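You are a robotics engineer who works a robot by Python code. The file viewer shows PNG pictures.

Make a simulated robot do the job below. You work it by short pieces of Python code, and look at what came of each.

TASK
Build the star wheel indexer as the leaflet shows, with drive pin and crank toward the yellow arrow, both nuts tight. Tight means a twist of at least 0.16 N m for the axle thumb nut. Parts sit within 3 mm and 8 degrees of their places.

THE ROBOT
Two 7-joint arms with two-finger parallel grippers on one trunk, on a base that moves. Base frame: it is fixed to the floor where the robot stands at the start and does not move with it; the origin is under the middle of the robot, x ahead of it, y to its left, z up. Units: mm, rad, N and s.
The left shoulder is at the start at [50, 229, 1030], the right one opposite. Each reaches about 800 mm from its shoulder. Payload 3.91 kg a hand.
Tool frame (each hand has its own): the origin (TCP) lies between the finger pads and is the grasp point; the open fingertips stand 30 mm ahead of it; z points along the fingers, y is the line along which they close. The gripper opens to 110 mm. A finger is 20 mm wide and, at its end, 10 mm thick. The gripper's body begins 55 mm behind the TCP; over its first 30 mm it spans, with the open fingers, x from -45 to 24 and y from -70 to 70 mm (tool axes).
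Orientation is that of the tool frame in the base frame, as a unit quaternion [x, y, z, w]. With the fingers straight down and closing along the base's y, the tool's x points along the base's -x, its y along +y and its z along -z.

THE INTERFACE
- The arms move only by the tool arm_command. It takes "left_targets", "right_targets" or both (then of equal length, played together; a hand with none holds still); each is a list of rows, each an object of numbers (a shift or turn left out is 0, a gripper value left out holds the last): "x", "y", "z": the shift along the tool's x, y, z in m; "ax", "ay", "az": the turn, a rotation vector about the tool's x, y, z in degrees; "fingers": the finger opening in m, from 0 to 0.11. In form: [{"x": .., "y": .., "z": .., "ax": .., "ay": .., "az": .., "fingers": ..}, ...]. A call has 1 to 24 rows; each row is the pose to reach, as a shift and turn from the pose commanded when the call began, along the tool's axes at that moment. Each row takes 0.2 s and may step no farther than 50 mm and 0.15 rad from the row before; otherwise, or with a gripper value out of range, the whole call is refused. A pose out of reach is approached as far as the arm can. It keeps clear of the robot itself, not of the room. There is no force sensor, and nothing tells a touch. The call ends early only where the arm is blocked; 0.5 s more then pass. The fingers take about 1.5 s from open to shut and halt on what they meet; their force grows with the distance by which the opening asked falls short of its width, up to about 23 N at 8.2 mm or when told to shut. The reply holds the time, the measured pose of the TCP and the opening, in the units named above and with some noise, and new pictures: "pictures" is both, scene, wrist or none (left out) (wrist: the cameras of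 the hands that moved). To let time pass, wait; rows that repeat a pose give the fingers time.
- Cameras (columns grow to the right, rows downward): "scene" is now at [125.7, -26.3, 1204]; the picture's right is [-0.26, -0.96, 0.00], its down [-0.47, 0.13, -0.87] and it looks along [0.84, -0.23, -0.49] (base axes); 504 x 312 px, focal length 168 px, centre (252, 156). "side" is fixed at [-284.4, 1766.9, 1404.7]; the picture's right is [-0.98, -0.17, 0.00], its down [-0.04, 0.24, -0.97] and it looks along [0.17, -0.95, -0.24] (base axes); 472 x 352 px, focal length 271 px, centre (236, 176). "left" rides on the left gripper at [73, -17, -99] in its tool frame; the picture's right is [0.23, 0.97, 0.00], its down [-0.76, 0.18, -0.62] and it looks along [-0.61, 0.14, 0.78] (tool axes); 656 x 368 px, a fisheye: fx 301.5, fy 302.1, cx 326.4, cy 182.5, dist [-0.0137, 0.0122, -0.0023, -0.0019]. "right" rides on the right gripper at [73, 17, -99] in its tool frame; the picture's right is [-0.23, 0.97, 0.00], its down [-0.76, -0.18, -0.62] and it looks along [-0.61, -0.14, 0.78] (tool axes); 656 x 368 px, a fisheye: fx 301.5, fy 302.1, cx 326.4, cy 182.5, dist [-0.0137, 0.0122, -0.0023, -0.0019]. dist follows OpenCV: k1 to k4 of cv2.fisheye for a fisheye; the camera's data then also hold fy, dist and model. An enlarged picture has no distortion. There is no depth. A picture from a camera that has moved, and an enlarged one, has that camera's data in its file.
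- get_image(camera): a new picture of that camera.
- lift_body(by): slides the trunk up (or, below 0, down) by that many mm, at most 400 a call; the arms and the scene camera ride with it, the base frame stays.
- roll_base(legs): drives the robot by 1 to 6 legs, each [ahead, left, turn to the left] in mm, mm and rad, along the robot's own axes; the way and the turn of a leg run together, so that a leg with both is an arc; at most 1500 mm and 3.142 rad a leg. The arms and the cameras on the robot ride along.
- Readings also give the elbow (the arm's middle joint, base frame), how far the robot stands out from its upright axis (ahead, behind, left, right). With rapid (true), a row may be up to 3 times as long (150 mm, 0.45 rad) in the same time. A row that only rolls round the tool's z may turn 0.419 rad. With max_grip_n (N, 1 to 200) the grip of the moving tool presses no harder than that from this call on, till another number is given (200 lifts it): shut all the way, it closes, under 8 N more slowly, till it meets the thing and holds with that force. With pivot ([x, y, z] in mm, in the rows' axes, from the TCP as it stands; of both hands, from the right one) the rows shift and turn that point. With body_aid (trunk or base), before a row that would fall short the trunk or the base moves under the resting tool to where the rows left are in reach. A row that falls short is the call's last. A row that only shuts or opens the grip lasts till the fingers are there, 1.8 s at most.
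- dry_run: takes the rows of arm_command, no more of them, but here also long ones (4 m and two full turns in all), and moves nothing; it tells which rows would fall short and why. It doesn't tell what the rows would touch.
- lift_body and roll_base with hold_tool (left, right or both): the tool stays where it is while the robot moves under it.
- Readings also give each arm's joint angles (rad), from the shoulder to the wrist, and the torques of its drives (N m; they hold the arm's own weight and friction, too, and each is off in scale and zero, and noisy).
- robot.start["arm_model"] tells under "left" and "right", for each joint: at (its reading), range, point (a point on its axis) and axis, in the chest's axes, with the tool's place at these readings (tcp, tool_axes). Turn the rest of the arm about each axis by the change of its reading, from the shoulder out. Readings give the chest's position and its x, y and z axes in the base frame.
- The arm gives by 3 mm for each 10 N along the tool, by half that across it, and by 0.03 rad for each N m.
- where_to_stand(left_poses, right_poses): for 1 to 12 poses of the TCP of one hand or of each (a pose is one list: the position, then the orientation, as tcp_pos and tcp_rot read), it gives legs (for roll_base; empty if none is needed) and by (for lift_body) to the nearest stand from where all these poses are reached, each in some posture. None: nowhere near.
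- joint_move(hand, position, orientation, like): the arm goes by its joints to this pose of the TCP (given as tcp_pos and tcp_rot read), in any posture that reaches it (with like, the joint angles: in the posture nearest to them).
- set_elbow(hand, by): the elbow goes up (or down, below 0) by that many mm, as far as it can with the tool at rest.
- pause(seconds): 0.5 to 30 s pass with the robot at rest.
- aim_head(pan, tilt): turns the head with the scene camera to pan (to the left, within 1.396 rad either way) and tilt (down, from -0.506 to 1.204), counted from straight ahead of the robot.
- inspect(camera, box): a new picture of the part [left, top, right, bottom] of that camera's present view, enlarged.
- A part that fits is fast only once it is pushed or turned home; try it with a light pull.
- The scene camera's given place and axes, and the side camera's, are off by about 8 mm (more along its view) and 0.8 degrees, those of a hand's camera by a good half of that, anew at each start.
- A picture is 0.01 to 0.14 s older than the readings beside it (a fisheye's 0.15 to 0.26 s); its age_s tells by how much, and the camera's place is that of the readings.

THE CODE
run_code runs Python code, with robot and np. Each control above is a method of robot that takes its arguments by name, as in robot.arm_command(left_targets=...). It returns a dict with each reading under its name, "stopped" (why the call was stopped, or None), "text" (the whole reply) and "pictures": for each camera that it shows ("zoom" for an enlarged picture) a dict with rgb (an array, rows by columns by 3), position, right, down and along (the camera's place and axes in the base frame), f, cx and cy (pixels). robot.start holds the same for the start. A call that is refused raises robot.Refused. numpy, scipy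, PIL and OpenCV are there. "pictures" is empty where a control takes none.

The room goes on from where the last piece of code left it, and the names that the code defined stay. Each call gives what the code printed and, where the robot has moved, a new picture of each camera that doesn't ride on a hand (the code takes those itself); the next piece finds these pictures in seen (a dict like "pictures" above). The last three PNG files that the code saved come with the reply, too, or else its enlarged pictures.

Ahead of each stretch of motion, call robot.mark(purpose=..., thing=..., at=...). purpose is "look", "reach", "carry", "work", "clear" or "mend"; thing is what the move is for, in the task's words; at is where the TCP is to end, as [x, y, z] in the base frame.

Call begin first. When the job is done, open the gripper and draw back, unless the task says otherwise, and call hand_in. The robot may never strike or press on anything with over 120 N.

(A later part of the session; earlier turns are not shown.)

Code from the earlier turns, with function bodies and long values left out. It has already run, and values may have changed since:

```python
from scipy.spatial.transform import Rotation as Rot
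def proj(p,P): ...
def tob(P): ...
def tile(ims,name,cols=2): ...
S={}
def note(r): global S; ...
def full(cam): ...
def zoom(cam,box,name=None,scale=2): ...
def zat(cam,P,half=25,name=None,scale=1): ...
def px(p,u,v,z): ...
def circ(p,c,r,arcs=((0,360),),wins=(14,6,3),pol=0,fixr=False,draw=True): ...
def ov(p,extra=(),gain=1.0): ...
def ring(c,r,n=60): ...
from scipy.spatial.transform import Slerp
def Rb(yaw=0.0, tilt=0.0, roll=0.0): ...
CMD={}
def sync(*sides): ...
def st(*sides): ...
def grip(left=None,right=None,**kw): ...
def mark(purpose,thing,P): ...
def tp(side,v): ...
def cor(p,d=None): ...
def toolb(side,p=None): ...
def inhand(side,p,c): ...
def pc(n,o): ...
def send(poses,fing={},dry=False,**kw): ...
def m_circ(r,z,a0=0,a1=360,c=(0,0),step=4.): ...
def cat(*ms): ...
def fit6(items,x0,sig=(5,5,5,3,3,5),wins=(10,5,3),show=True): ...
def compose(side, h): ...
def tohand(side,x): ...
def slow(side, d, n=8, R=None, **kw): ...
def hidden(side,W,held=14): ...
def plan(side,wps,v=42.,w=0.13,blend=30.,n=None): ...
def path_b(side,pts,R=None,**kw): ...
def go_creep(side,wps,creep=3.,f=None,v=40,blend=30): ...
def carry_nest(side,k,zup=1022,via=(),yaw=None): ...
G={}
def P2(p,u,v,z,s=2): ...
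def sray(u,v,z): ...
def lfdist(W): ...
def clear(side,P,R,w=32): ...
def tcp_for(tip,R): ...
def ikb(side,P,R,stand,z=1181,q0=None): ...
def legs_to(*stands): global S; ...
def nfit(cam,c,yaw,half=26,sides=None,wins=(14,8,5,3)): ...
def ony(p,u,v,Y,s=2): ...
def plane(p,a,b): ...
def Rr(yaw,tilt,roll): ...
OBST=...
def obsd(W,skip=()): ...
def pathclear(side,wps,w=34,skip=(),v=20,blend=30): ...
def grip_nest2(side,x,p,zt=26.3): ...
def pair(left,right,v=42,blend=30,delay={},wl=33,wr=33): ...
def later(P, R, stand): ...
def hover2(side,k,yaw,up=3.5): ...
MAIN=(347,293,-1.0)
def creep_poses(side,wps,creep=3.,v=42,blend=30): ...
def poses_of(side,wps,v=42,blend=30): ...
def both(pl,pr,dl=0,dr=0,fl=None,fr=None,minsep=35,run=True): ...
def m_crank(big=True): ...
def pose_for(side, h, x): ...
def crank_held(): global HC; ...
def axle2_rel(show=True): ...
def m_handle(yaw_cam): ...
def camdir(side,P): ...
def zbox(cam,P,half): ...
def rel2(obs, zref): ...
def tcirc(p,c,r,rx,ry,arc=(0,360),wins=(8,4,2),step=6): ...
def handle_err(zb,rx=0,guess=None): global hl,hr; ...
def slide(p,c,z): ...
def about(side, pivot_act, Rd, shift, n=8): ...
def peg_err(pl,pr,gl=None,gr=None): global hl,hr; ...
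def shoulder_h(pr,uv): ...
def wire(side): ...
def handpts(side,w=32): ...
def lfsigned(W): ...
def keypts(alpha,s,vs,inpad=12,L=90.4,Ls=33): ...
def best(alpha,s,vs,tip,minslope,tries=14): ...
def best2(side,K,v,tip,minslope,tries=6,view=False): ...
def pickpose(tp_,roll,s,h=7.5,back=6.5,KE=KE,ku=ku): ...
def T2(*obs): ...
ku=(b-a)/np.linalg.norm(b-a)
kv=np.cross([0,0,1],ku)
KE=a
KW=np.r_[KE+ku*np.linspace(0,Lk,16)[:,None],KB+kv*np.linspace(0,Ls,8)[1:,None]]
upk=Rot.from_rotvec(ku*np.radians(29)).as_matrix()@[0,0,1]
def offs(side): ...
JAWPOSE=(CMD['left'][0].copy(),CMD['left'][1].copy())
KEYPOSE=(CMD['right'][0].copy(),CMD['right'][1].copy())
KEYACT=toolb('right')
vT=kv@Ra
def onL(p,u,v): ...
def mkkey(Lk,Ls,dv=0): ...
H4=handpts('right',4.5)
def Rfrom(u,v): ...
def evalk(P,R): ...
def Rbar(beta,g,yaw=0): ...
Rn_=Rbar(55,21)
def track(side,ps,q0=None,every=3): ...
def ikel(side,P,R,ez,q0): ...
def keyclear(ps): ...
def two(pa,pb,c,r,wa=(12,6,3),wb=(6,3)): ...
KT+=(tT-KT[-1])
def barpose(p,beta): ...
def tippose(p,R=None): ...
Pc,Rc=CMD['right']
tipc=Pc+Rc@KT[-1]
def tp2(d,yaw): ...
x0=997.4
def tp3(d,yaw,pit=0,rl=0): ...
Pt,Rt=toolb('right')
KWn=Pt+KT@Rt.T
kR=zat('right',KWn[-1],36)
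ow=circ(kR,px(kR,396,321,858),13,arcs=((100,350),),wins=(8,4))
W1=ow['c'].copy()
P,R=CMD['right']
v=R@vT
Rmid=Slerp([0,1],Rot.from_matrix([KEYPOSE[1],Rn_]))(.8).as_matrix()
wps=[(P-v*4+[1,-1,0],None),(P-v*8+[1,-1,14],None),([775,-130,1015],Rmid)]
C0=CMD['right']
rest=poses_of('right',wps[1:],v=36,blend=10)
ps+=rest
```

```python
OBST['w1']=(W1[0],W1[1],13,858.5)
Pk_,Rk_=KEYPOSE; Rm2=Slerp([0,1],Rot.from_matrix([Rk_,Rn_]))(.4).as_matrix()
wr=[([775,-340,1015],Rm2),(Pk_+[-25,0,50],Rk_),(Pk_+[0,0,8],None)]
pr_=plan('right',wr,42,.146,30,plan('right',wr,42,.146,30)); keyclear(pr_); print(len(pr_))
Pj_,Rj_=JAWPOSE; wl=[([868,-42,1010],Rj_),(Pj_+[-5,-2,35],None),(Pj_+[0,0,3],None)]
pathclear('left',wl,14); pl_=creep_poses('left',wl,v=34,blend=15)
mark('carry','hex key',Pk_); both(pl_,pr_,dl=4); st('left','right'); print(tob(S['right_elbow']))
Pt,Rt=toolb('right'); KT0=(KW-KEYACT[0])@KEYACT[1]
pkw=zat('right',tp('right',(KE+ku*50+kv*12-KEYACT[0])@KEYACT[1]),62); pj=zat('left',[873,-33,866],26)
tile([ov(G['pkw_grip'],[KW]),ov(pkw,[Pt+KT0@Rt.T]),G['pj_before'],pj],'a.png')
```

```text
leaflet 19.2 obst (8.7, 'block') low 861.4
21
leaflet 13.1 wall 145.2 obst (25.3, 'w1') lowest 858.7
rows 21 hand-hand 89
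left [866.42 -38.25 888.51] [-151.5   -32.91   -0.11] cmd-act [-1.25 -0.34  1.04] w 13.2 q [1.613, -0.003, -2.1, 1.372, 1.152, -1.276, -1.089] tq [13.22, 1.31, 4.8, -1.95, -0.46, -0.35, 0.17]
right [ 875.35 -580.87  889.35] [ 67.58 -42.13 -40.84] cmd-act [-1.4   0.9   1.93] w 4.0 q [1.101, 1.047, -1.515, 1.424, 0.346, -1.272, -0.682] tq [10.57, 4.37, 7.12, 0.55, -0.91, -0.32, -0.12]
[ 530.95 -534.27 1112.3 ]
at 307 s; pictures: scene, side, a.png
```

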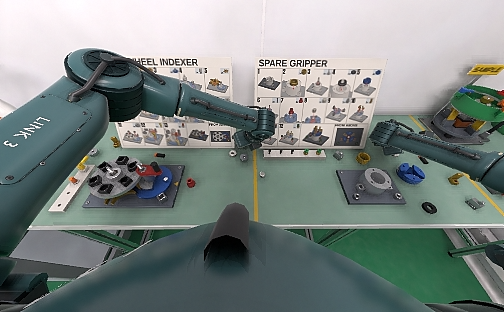

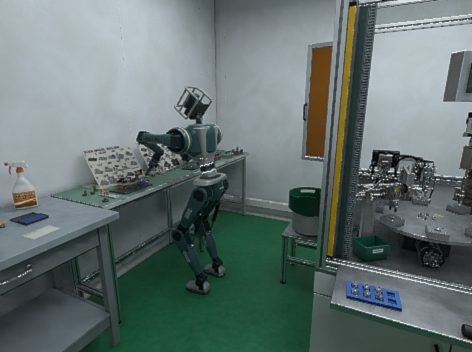

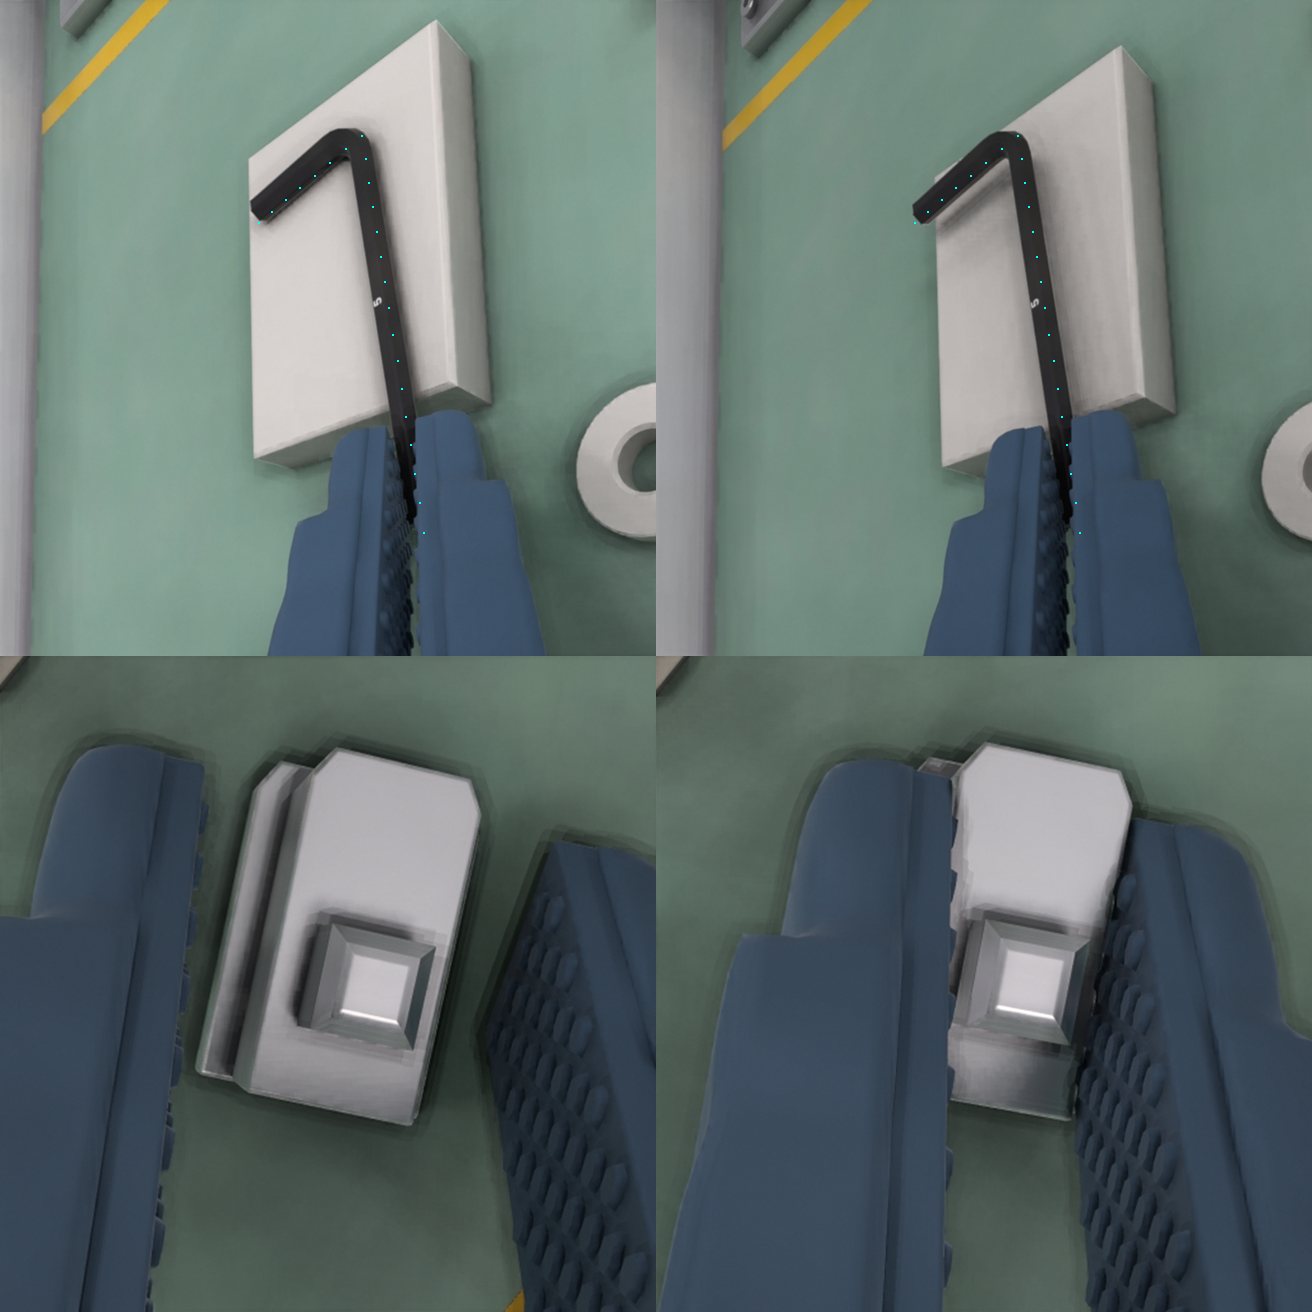

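```python
def slowposes(side,d,n): P,R=CMD[side]; return [(P+np.array(d,float)*k,R) for k in (1-np.cos(np.pi*np.arange(1,n+1)/n))/2]
send({'left':slowposes('left',[-0.3,0,-2.0],5),'right':slowposes('right',[-1.3,0,-6.2],5)})
mark('clear','hex key',CMD['right'][0]+[-25,0,60]); grip(left=25,right=11.5); st('left','right')
pkw=zat('right',KE+ku*50+kv*12,62); pj=zat('left',[873,-33,866],26)
tile([ov(G['pkw_before'],[KW]),ov(pkw,[KW]),G['pj_before'],pj],'a.png')
pw2=zbox('right',[842,-593,858],22); ow=circ(pw2,[842,-593,858],13,wins=(25,12,5)); pc('washer2',ow); W2=ow['c'].copy()
```

```text
left [864.91 -38.19 887.01] [-151.44  -32.82   -0.06] cmd-act [-0.04 -0.4   0.53] w 24.9 q [1.611, -0.003, -2.101, 1.37, 1.148, -1.276, -1.087] tq [12.55, 1.19, 4.77, -2.24, -0.36, -0.22, 0.12]
right [ 873.23 -580.21  884.54] [ 67.63 -42.14 -40.79] cmd-act [-0.58  0.24  0.55] w 11.9 q [1.089, 1.047, -1.517, 1.426, 0.339, -1.269, -0.67] tq [10.67, 4.19, 6.68, 0.53, -0.83, -0.34, -0.12]
washer2 [ 843.06 -594.18  858.  ] d=26.90  mad=0.11 inl=0.51
at 309 s; pictures: scene, side, a.png
```

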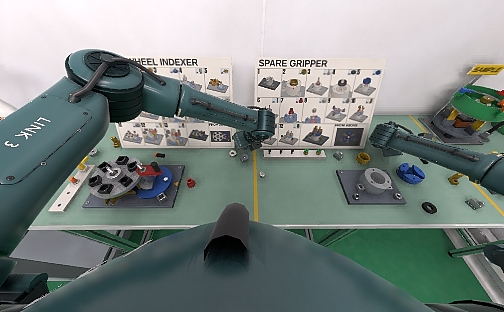

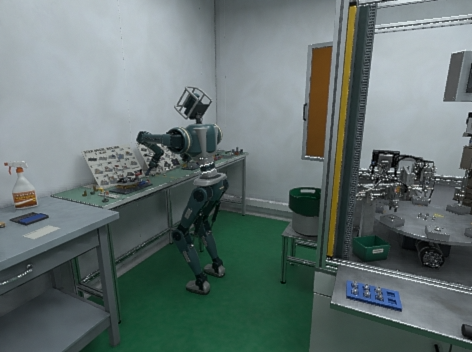

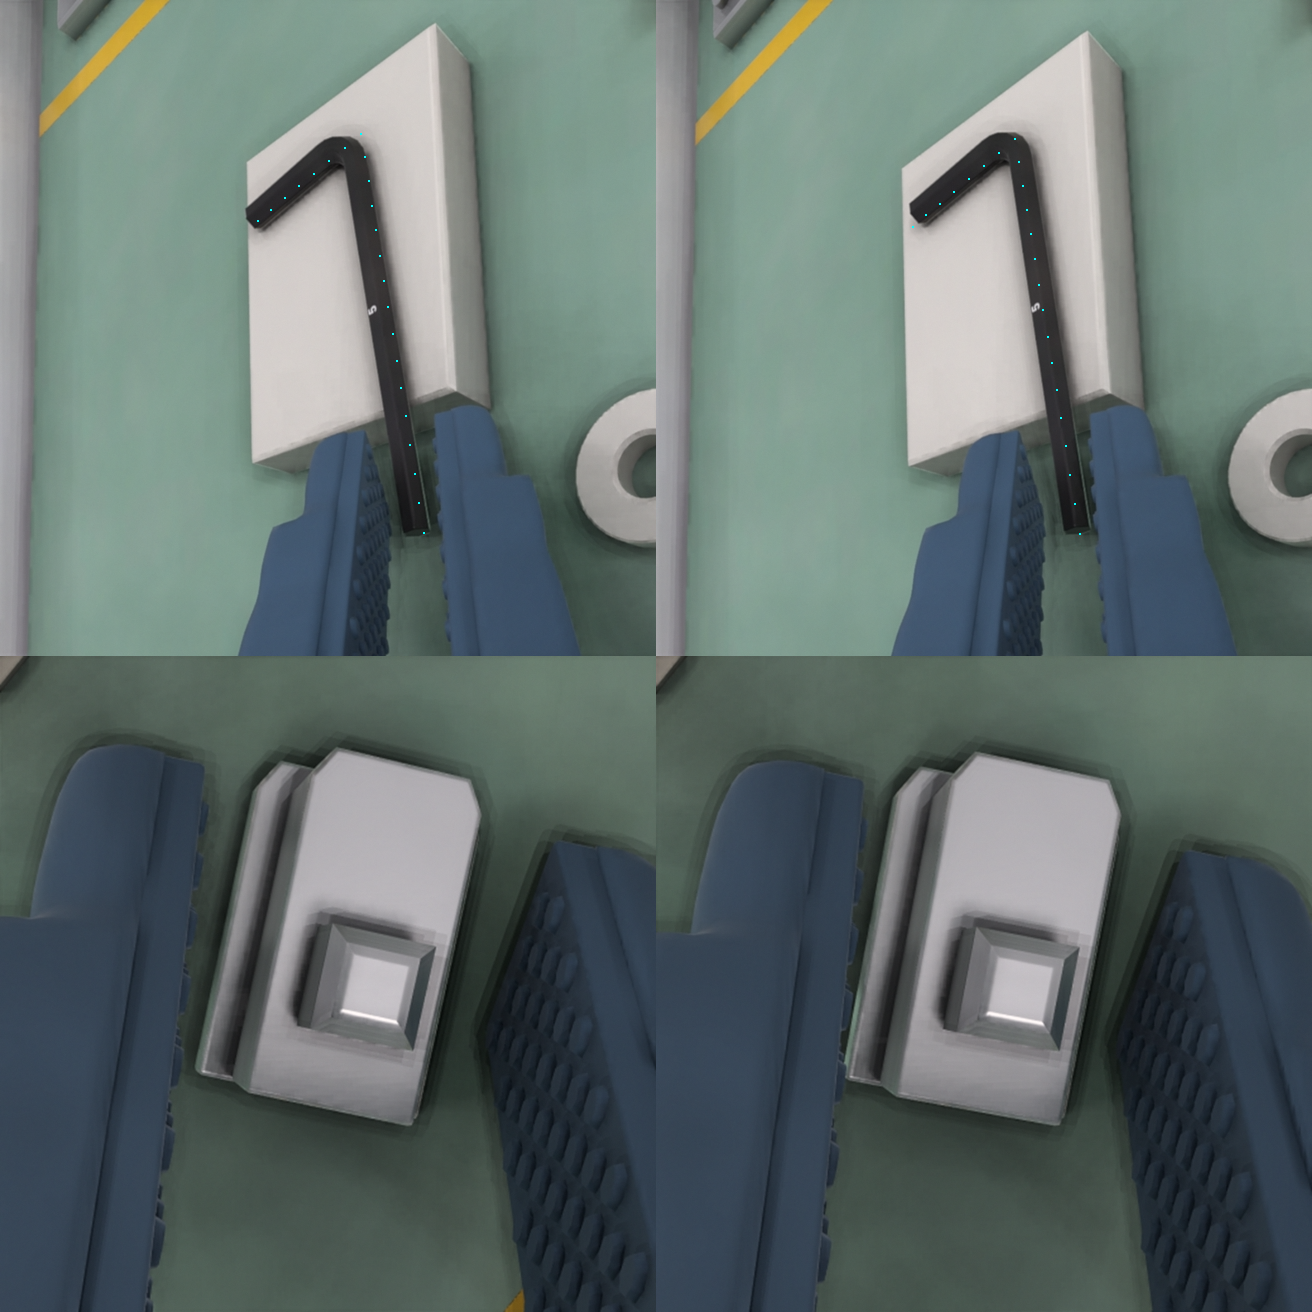

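```python
OBST['jaw']=(879,-32,17,877)
P,R=CMD['right']; W2=np.array([842.3,-593.4,858.])
wr=[(P+upk*28,None),([840,-590,945],Rb(62)),([*W2[:2],903],None)]
P,R=CMD['left']; wl=[(P-R@[0,0,25]+[0,0,15],None),([822,-12,960],Rb(-60,-5)),([*W1[:2],935],Rb(-15)),([*W1[:2],903],None)]
pathclear('right',wr,33,skip=('block',)); pathclear('left',wl,33,skip=('jaw',))
pl_=plan('left',wl,36,.146,15,plan('left',wl,36,.146,15)); pr_=poses_of('right',wr,v=30,blend=15); print(len(pl_),len(pr_))
if len(pl_)>24: pl_=pl_[:23]+[pl_[-1]] if len(pl_)==25 else pl_
both(pl_,pr_,run=False)
```

```text
leaflet 21.2 wall 166.3 obst (3.6, 'w2') lowest 854.3
leaflet 7.1 wall 176.6 obst (7.7, 'nut2') lowest 863.2
23 15
rows 23 hand-hand 254
at 309 s; pictures: scene, side
```

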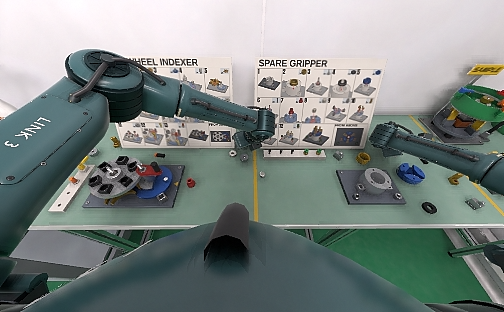

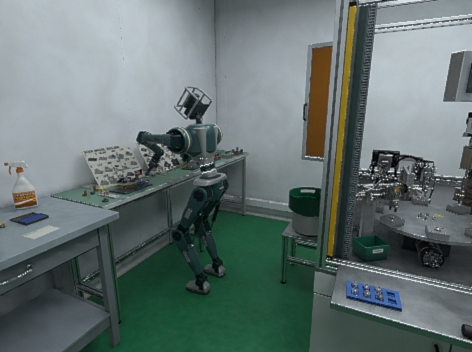

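```python
mark('reach','washer',[*W1[:2],882]); both(pl_,pr_,fl=(33,0.4),fr=(33,0.35)); st('left','right')
def m_washer(): return cat(m_circ(12.95,0,step=5),m_circ(5.85,0,step=10))
WX={}; ims=[]
for s,c in(('left',W1),('right',W2)):
    p=zat(s,[c[0],c[1],857],20); o=circ(p,[c[0],c[1],858],13,wins=(35,15,6,3)); pc(s,o); oi=circ(p,o['c'],5.6,wins=(10,5,3)); pc(' hole',oi); WX[s]=(o,p); print(inhand(s,p,o['c'])); ims.append(ov(p))
tile(ims,'a.png')
```

```text
rows 23 hand-hand 254
left [838.04   7.66 903.05] [-14.87  -0.14   0.04] cmd-act [-1.25 -0.06 -0.05] w 33.4 q [1.506, 0.302, -1.787, 1.368, 1.559, -1.328, 0.815] tq [13.4, 1.33, 5.72, -0.5, -0.04, 0.06, 0.2]
right [ 841.98 -594.76  902.18] [61.81  0.03  0.04] cmd-act [0.32 1.36 0.82] w 32.9 q [1.18, 1.009, -1.199, 0.883, 1.391, -1.468, -1.234] tq [11.22, 4.34, 6.0, 0.63, -0.05, -0.15, -0.11]
left [836.76   8.03 858.  ] d=25.72  mad=0.02 inl=1.00
 hole [836.58   8.02 858.  ] d=10.64  mad=0.01 inl=1.00
[ 1.22  0.   45.05]
right [ 841.93 -595.57  858.  ] d=25.69  mad=0.01 inl=0.97
 hole [ 841.81 -595.7   858.  ] d=10.61  mad=0.01 inl=0.99
[ 0.76 -0.37 44.18]
at 314 s; pictures: scene, side, a.png
```

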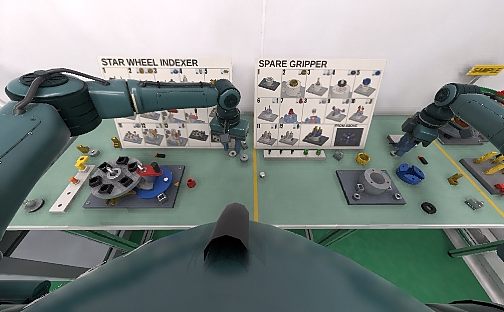

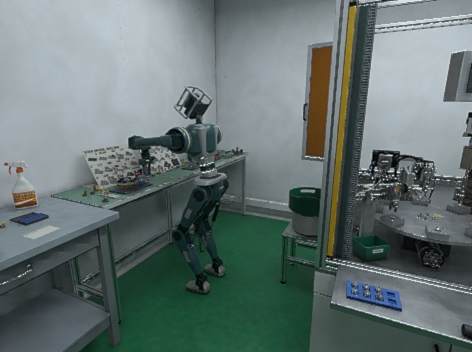

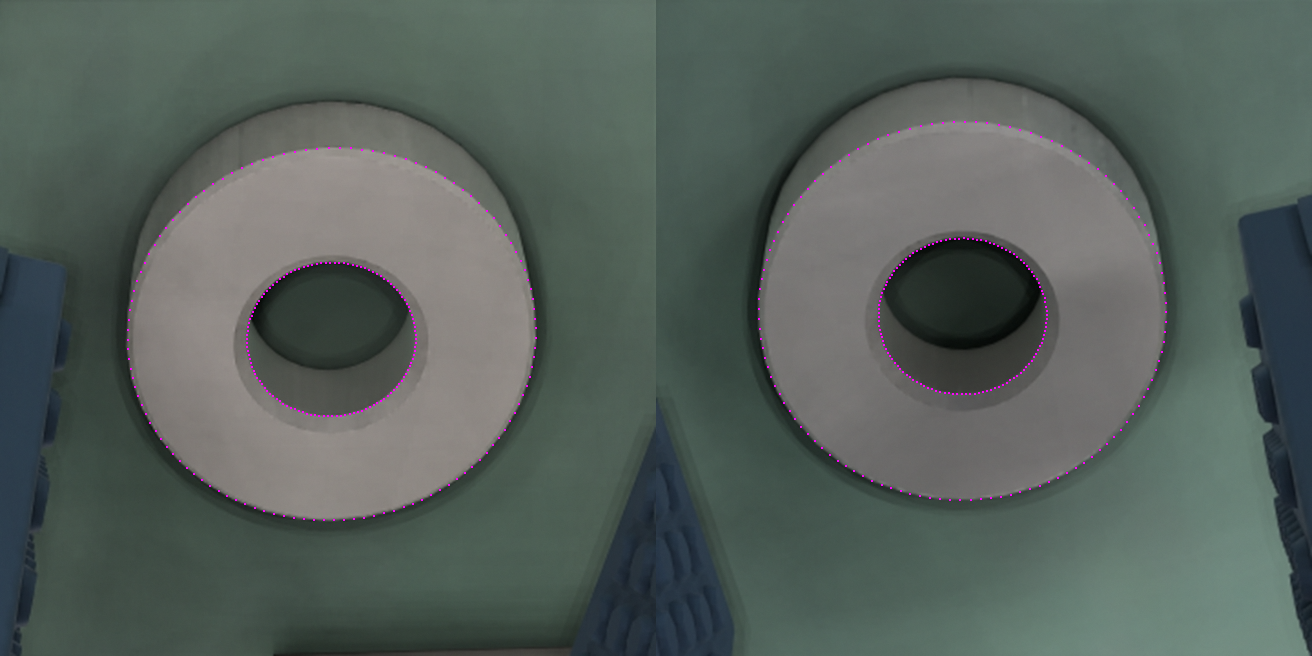

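```python
ps={}
for s in('left','right'):
    o,p=WX[s]; c=slide(p,o['c'],857.3); Pt,Rt=toolb(s,p); d=np.r_[c[:2]-Pt[:2],882.0-Pt[2]]; P,R=CMD[s]
    ps[s]=[(P+np.r_[d[:2]*min(1,k*1.6),d[2]*k],R) for k in (0.1,0.35,0.65,0.87,0.97,1)]
send(ps); grip(left=0,right=0); st('left','right')
HW={}; ims=[]
def washer_held(s):
    Pt,Rt=toolb(s); p=zat(s,tp(s,[0,0,25]),18); x0=compose(s,HW[s]) if s in HW else np.r_[Pt[:2],857.3,0,0,0]
    a=camdir(s,x0); x0[5]=0
    x=fit6([(p,cat(m_circ(12.9,-0.2,a-45,a+45,step=4),m_circ(12.6,0,a+135,a+225,step=4),m_circ(5.35,-0.8,a+100,a+260,step=8)))],x0,sig=(3,3,.7,.01,.01,.01),wins=(16,8,4,2)); HW[s]=tohand(s,x); print(' in hand',HW[s][0]); return x,p
for s in('left','right'): x,p=washer_held(s); ims.append(ov(p))
tile(ims,'a.png')
```

```text
left [836.41   7.65 881.13] [-14.89   0.01  -0.03] cmd-act [-0.55  0.32  0.82] w 24.9 q [1.473, 0.29, -1.817, 1.344, 1.541, -1.283, 0.81] tq [13.49, 1.18, 5.45, -0.67, 0.03, -0.02, 0.16]
right [ 841.8  -593.79  882.1 ] [61.81  0.08 -0.08] cmd-act [ 0.66 -0.17  0.71] w 24.5 q [1.138, 0.988, -1.199, 0.852, 1.393, -1.421, -1.248] tq [11.6, 5.03, 5.6, 0.99, -0.06, -0.11, -0.12]
pose [835.8    7.49 858.9   -0.    -0.     0.  ] ['0.17/1.00']
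 in hand [ 0.55 -0.3  22.24]
pose [ 841.37 -594.34  859.33   -0.     -0.     -0.  ] ['0.21/0.98']
 in hand [ 0.72  0.16 22.77]
at 316 s; pictures: scene, side, a.png
```

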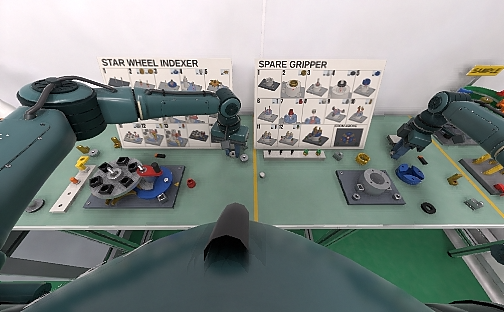

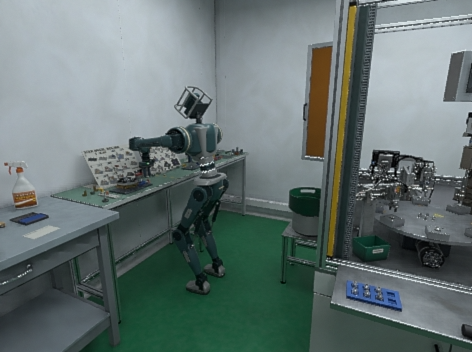

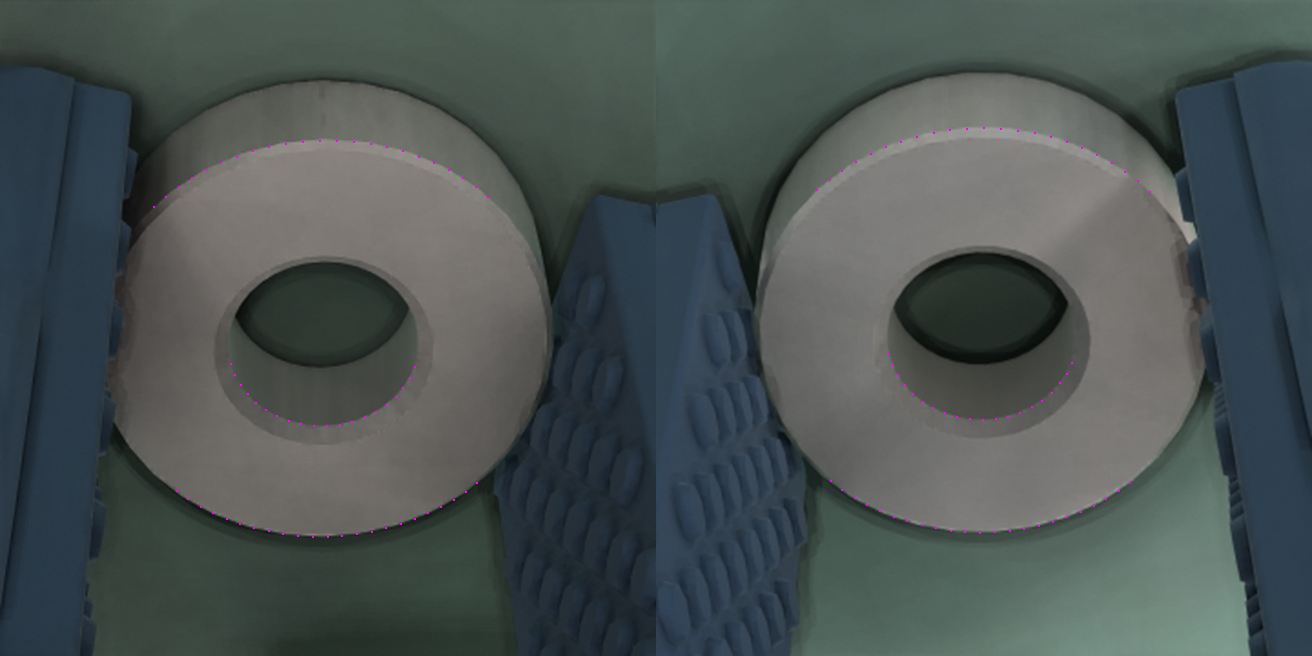

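```python
def washer_held(s):
    Pt,Rt=toolb(s); p=zat(s,tp(s,[0,0,25]),18); x0=compose(s,HW[s]); a=camdir(s,x0); x0[5]=0; k=1.013
    x=fit6([(p,cat(m_circ(12.9*k,-0.2,a-45,a+45,step=4),m_circ(12.6*k,0,a+135,a+225,step=4),m_circ(5.35*k,-0.8,a+100,a+260,step=8)))],x0,sig=(3,3,2,.01,.01,.01),wins=(10,4,2),show=False); HW[s]=tohand(s,x); print(' in hand',HW[s][0]); return x,p
for s in('left','right'): washer_held(s)
for k in('w1','w2'): OBST.pop(k,None)
Pl,Rl=later([705.7,331.3,1026],Rb(-15),MAIN); Pr,Rr_=later([706,95,1026],Rb(65),MAIN)
P,R=CMD['left']; wl=[(P+[-3,0,50],None),(Pl,Rl)]; P,R=CMD['right']; wr=[(P+[0,0,60],None),([790,-480,1020],None),(Pr,Rr_)]
pathclear('left',wl,25); pathclear('right',wr,25)
mark('carry','washer',[705.7,331.3,957]); both(poses_of('left',wl),poses_of('right',wr))
r=note(robot.roll_base(legs=legs_to(MAIN))); sync(); print(r['robot x, y, heading'],tob(r['chest position'])); st('left','right')
p1=zat('left',[705.7,331.3,945],22); o=circ(p1,[705.7,331.3,951.3],2.95,wins=(30,12,5,2)); pc('ax1',o)
tile([ov(p1),full('left')],'a.png')
```

```text
in hand [-0.33 -0.05 23.75]
 in hand [-0.13 -0.03 24.34]
leaflet 17.2 wall 184.7 obst (8.7, 'nut2') lowest 858.8
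leaflet 80.3 wall 169.1 obst (15.2, 'block') lowest 859.8
rows 16 hand-hand 123
[412.8, 188.6, -0.292] [ 348.5   294.32 1190.1 ]
left [ 707.15  333.96 1024.59] [-14.72   0.03  -0.1 ] cmd-act [0. 0. 0.] w 24.8 q [1.751, 0.443, -1.676, 2.014, 1.705, -1.475, 1.314] tq [10.84, 0.98, 5.38, -1.53, 0.07, -0.07, 0.18]
right [ 708.77   97.58 1025.77] [65.08  0.12  0.26] cmd-act [0. 0. 0.] w 24.5 q [1.326, 0.909, -1.201, 2.178, 1.552, -1.798, 0.089] tq [9.17, 1.76, 6.72, 0.24, -0.03, -0.05, -0.16]
ax1 [705.77 331.43 951.3 ] d=5.89  mad=0.01 inl=0.91
at 323 s; pictures: scene, side, a.png
```

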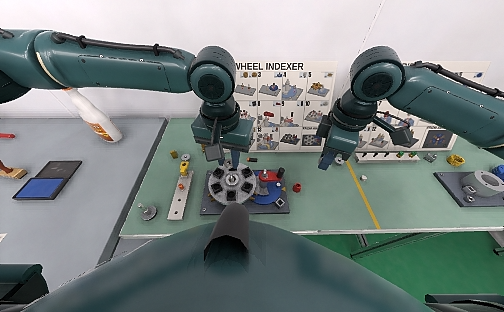

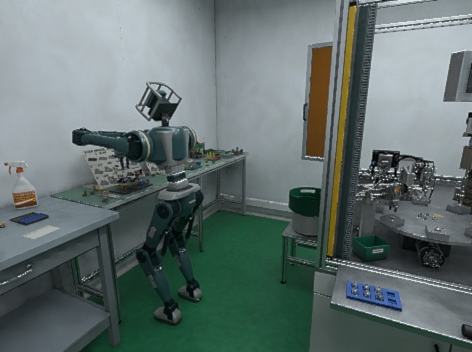

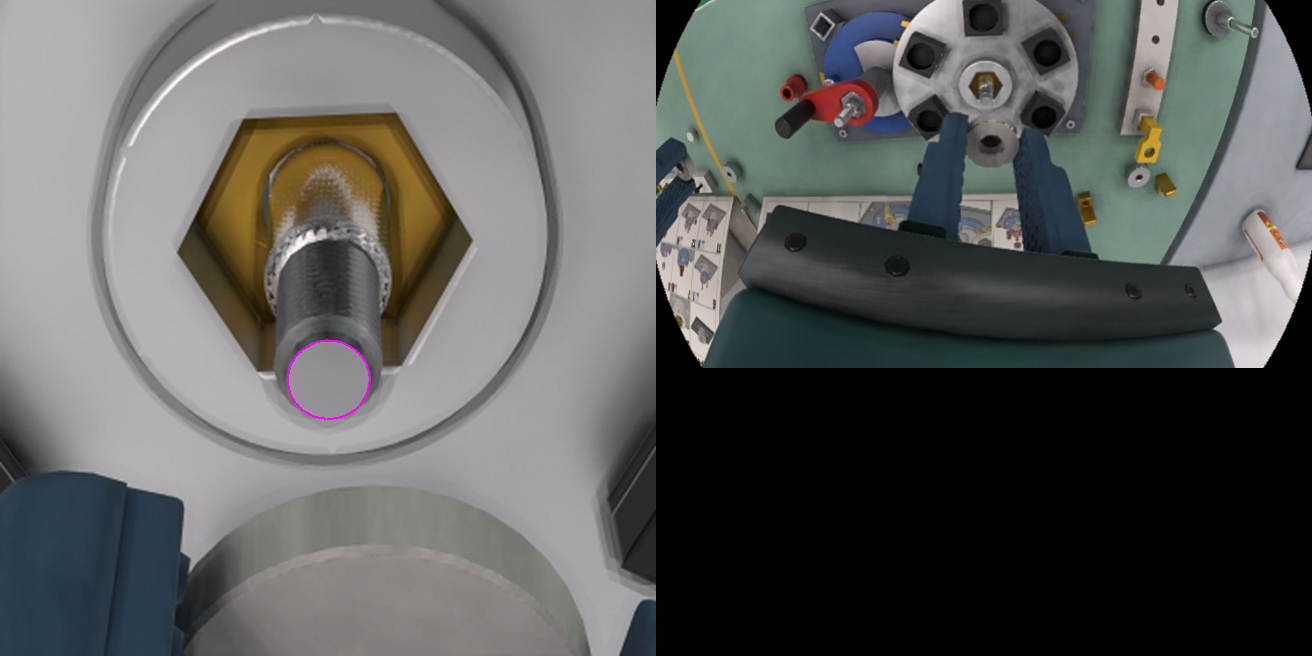

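```python
AX1=np.array([705.75,331.35,951.3]); AX2=np.array([706.65,241.35,967.8])
def axles_rel(side,use=('ax1','ax2'),rim=True,arc1=(0,360),arc2=(0,360),show=True):
    # where the two axles are, in this camera's own reading; origin: ax1 tip
    items=[]
    if 'ax1' in use: items.append((zat(side,AX1,8),m_circ(2.95,0,*arc1,step=8)))
    if 'ax2' in use: items.append((zbox(side,AX2,8),m_circ(2.95,AX2[2]-AX1[2],*arc2,c=(AX2-AX1)[:2],step=8)))
    if rim:
        m=m_circ(68,912.5-AX1[2],0,360,step=4); W=m[0]+AX1; ok=~hidden(side,W,16); f=full(side); uv=proj(cor(f),W); ok&=uv[:,1]>2
        ok&=np.linalg.norm(W[:,:2]-AX2[:2],axis=1)>50
        uv=uv[ok]; c=(uv.min(0)+uv.max(0))/2; h=(uv.max(0)-uv.min(0)).max()/2+4
        items.append((zoom(side,[max(0,round(c[0]-h)),max(0,round(c[1]-h)),min(656,round(c[0]+h)),min(368,round(c[1]+h))]),(m[0][ok],m[1][ok])))
    x=fit6(items,[*AX1,0,0,0],sig=(3,3,3,.2,.2,.3),wins=(25,14,8,4,2),show=show); return x,[i[0] for i in items]
Pt,Rt=toolb('left'); cw=Pt+Rt@HW['left'][0]; d=np.r_[o['c'][:2]-cw[:2],951.3+3+7-cw[2]]; print(d)
P,R=CMD['left']; go_creep('left',[(P+[d[0],d[1],-15],None),(P+d,None)],v=15,blend=5); st('left')
x,p=washer_held('left'); xa,pp=axles_rel('left',use=('ax2',)); print('e',xa[:3]-x[:3])
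tile([ov(p,[ring(xa[:3],2.95,20)])]+[ov(q) for q in pp],'a.png')
```

```text
[ -1.69  -2.35 -39.54]
10 rows
left [705.16 332.   984.89] [-14.62   0.06  -0.14] cmd-act [ 0.3  -0.39  0.16] w 24.8 q [1.679, 0.429, -1.731, 2.016, 1.609, -1.422, 1.335] tq [10.45, 0.99, 5.75, -0.9, 0.09, 0.03, 0.15]
 in hand [-0.3  -0.06 23.66]
pose [705.14 331.68 950.22  -0.11   0.01   0.05] ['0.14/1.00', '0.10/1.00']
e [ -0.31  -0.12 -11.02]
at 325 s; pictures: scene, side, a.png
```

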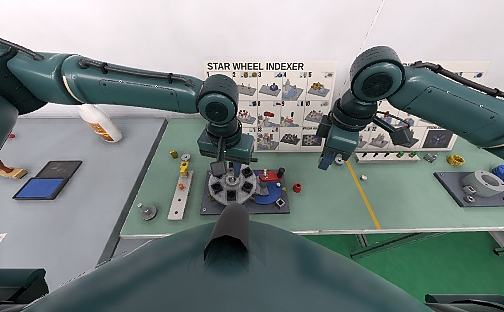

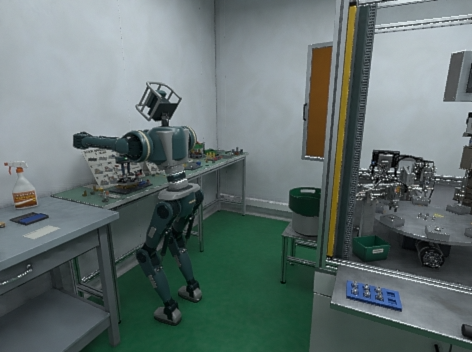

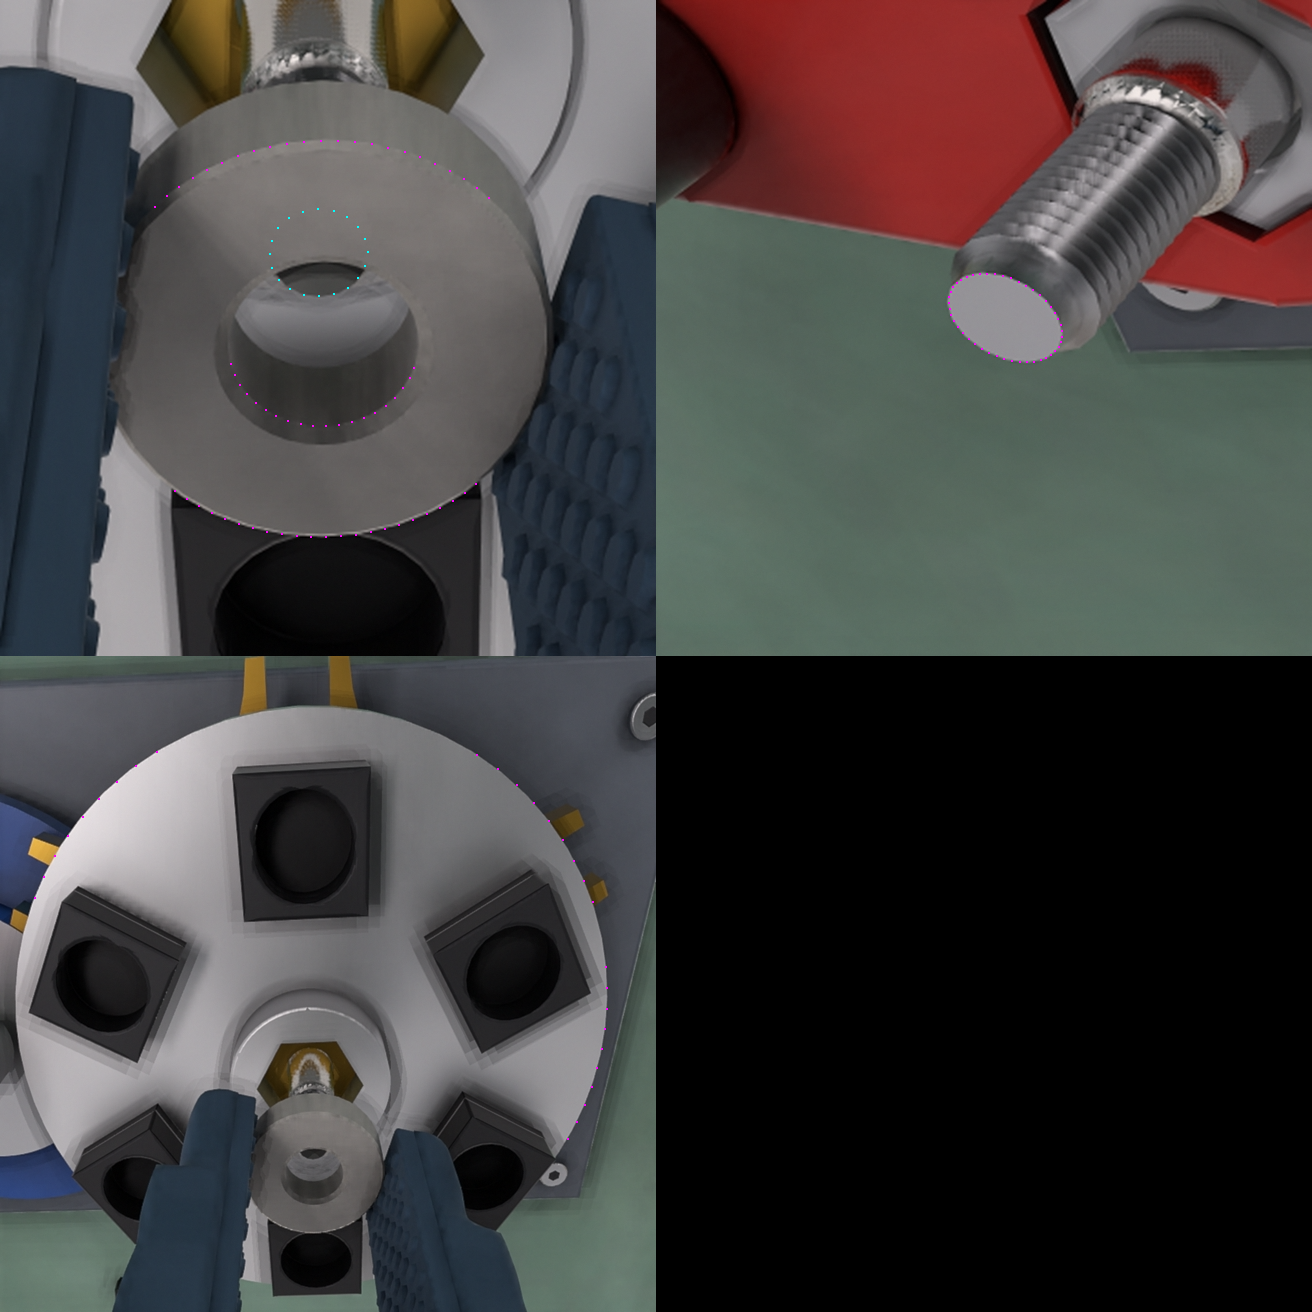

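```python
slow('left',[-0.3,-0.12,-21.0],7); st('left')
def washer_held2(s):
    Pt,Rt=toolb(s); c=Pt+Rt@HW[s][0]; return np.r_[c,0,0,0]
x=washer_held2('left'); xa,pp=axles_rel('left'); e=xa[:3]-x[:3]; print('e',e)
p=zat('left',tp('left',[0,0,20]),18); tile([ov(p,[ring(xa[:3],2.95,20),ring(x[:3],12.8,40)]),ov(pp[0])],'a.png')
```

```text
left [704.47 331.98 964.94] [-14.71   0.04  -0.18] cmd-act [ 0.69 -0.49 -0.88] w 24.8 q [1.641, 0.422, -1.761, 2.012, 1.559, -1.395, 1.344] tq [10.69, 0.93, 5.37, -0.4, 0.01, 0.04, 0.22]
pose [704.7  332.25 950.86  -0.18  -0.02  -0.1 ] ['0.19/0.93', '0.15/1.00', '0.16/1.00']
e [-0.05  0.48  9.58]
at 326 s; pictures: scene, side, a.png
```

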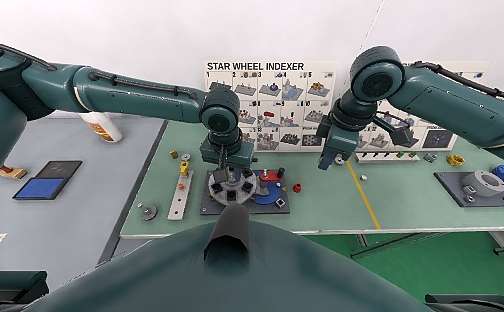

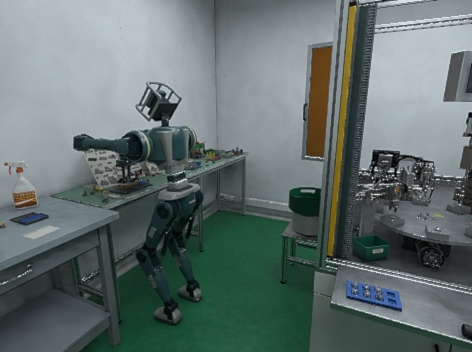

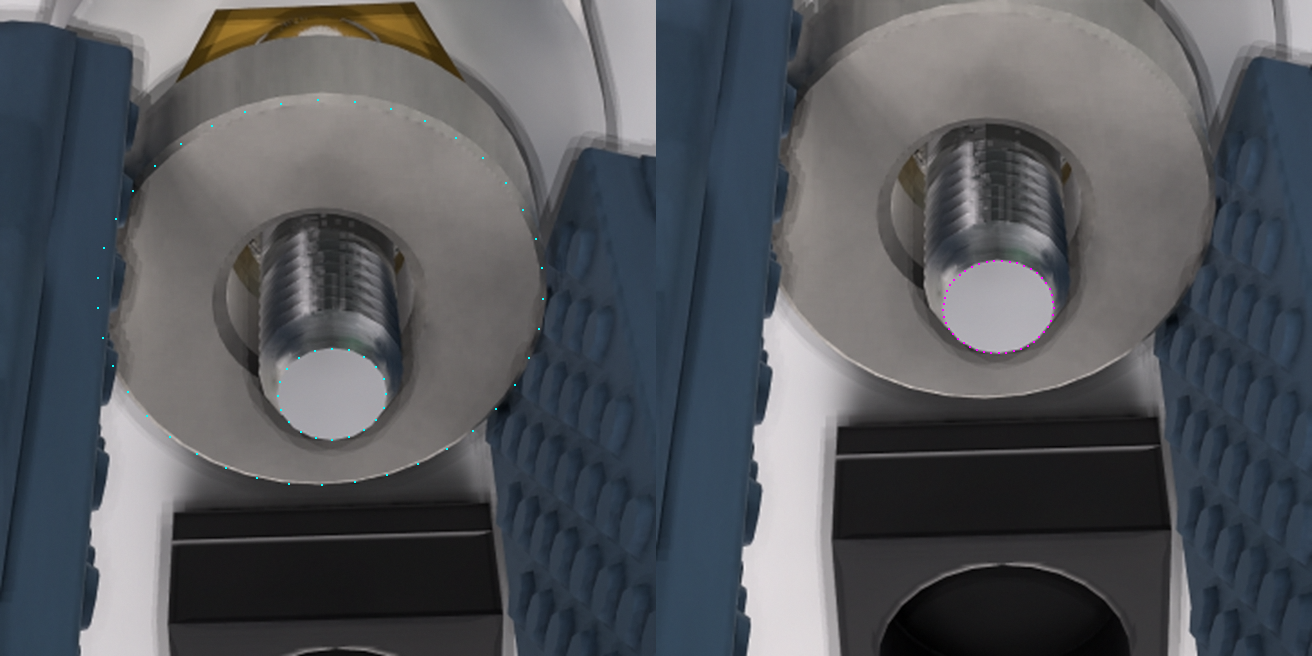

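```python
path_b('left',[(0,.25,-.3),(-.03,.45,-1),(-.05,.48,-2.5),(-.05,.48,-5),(-.05,.48,-7.8),(-.05,.48,-9.5),(-.05,.48,-10)]); st('left')
x=washer_held2('left'); xa,pp=axles_rel('left'); e=xa[:3]-x[:3]; print('e',e)
p=zat('left',tp('left',[0,0,20]),22); tile([ov(p,[ring(xa[:3],2.95,20),ring(x[:3],12.8,40)])],'a.png',1)
```

```text
left [704.72 331.82 956.13] [-14.72   0.17  -0.15] cmd-act [ 0.39  0.15 -2.07] w 24.8 q [1.623, 0.422, -1.775, 2.007, 1.536, -1.384, 1.342] tq [8.99, 0.73, 4.62, -0.44, 0.09, -0.01, 0.16]
pose [705.11 331.33 951.57  -0.22  -0.1   -0.09] ['0.18/0.96', '0.18/1.00', '0.17/1.00']
e [ 0.06 -0.27 19.1 ]
at 328 s; pictures: scene, side, a.png
```

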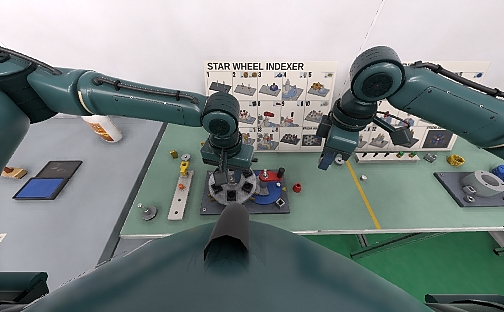

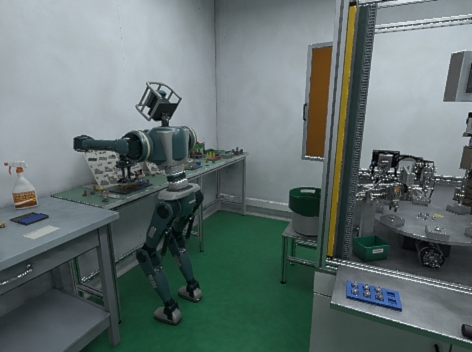

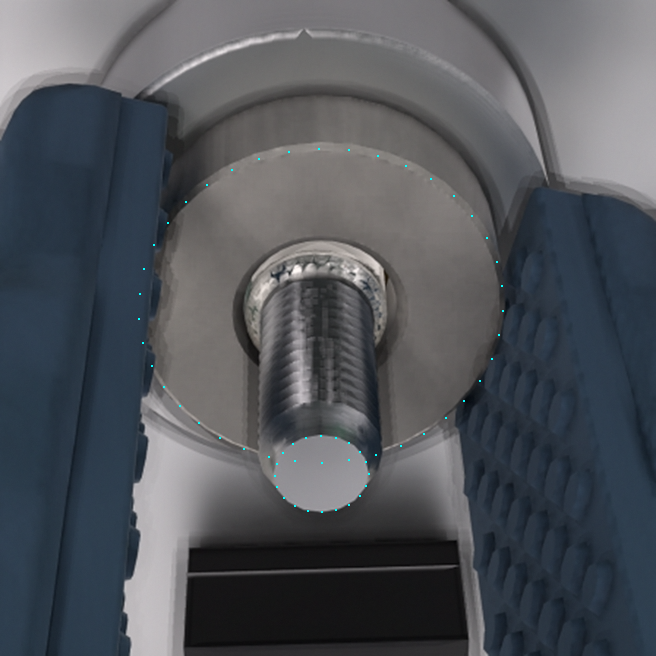

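```python
mark('clear','washer',CMD['left'][0]+[0,0,55]); slow('left',[0,0,0.6],1); grip(left=33)
N1=np.array([832.3,506.9,866.8]); P,R=CMD['left']
wl=[(P+[0,0,52],None),([815,490,1005],Rb(45)),([*N1[:2],960],None),([*N1[:2],915],None)]
Pt,Rt=toolb('right'); cw=Pt+Rt@HW['right'][0]; d=np.r_[AX2[:2]-cw[:2],AX2[2]+3.5+7-cw[2]]; P,R=CMD['right']; T=P+d; print(T)
wr=[([T[0],T[1],1026],None),(T,None)]
mark('carry','washer',T); both(poses_of('left',wl,blend=22),creep_poses('right',wr,v=36,blend=15),dr=4,fl=(38,0.4)); st('left','right')
x,p=washer_held('right'); xa,pp=axles_rel('right',use=('ax1',)); print('e',xa[:3]+AX2-AX1-x[:3])
pn=zat('left',N1,24)
tile([ov(p,[ring(xa[:3]+AX2-AX1,2.95,20)])]+[ov(q) for q in pp]+[pn],'a.png')
```

```text
[ 707.72  241.   1002.38]
rows 17 hand-hand 104
left [831.23 506.99 915.43] [44.83 -0.01 -0.14] cmd-act [ 1.07 -0.09 -0.43] w 37.6 q [1.578, 0.777, -1.848, 1.669, 1.55, -1.299, 1.693] tq [11.67, 1.83, 5.67, -0.59, 0.07, -0.02, 0.18]
right [ 707.24  240.52 1002.27] [65.07  0.18  0.16] cmd-act [0.48 0.47 0.1 ] w 24.4 q [1.452, 0.452, -1.44, 2.014, 1.511, -1.684, 0.4] tq [10.92, 0.76, 7.02, 0.68, -0.11, -0.04, -0.05]
 in hand [-0.22  0.03 24.34]
pose [706.39 333.82 950.57  -2.79   1.43  -0.  ] ['0.53/0.44', '0.30/0.58']
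e [  0.01   2.99 -10.86]
at 332 s; pictures: scene, side, a.png
```

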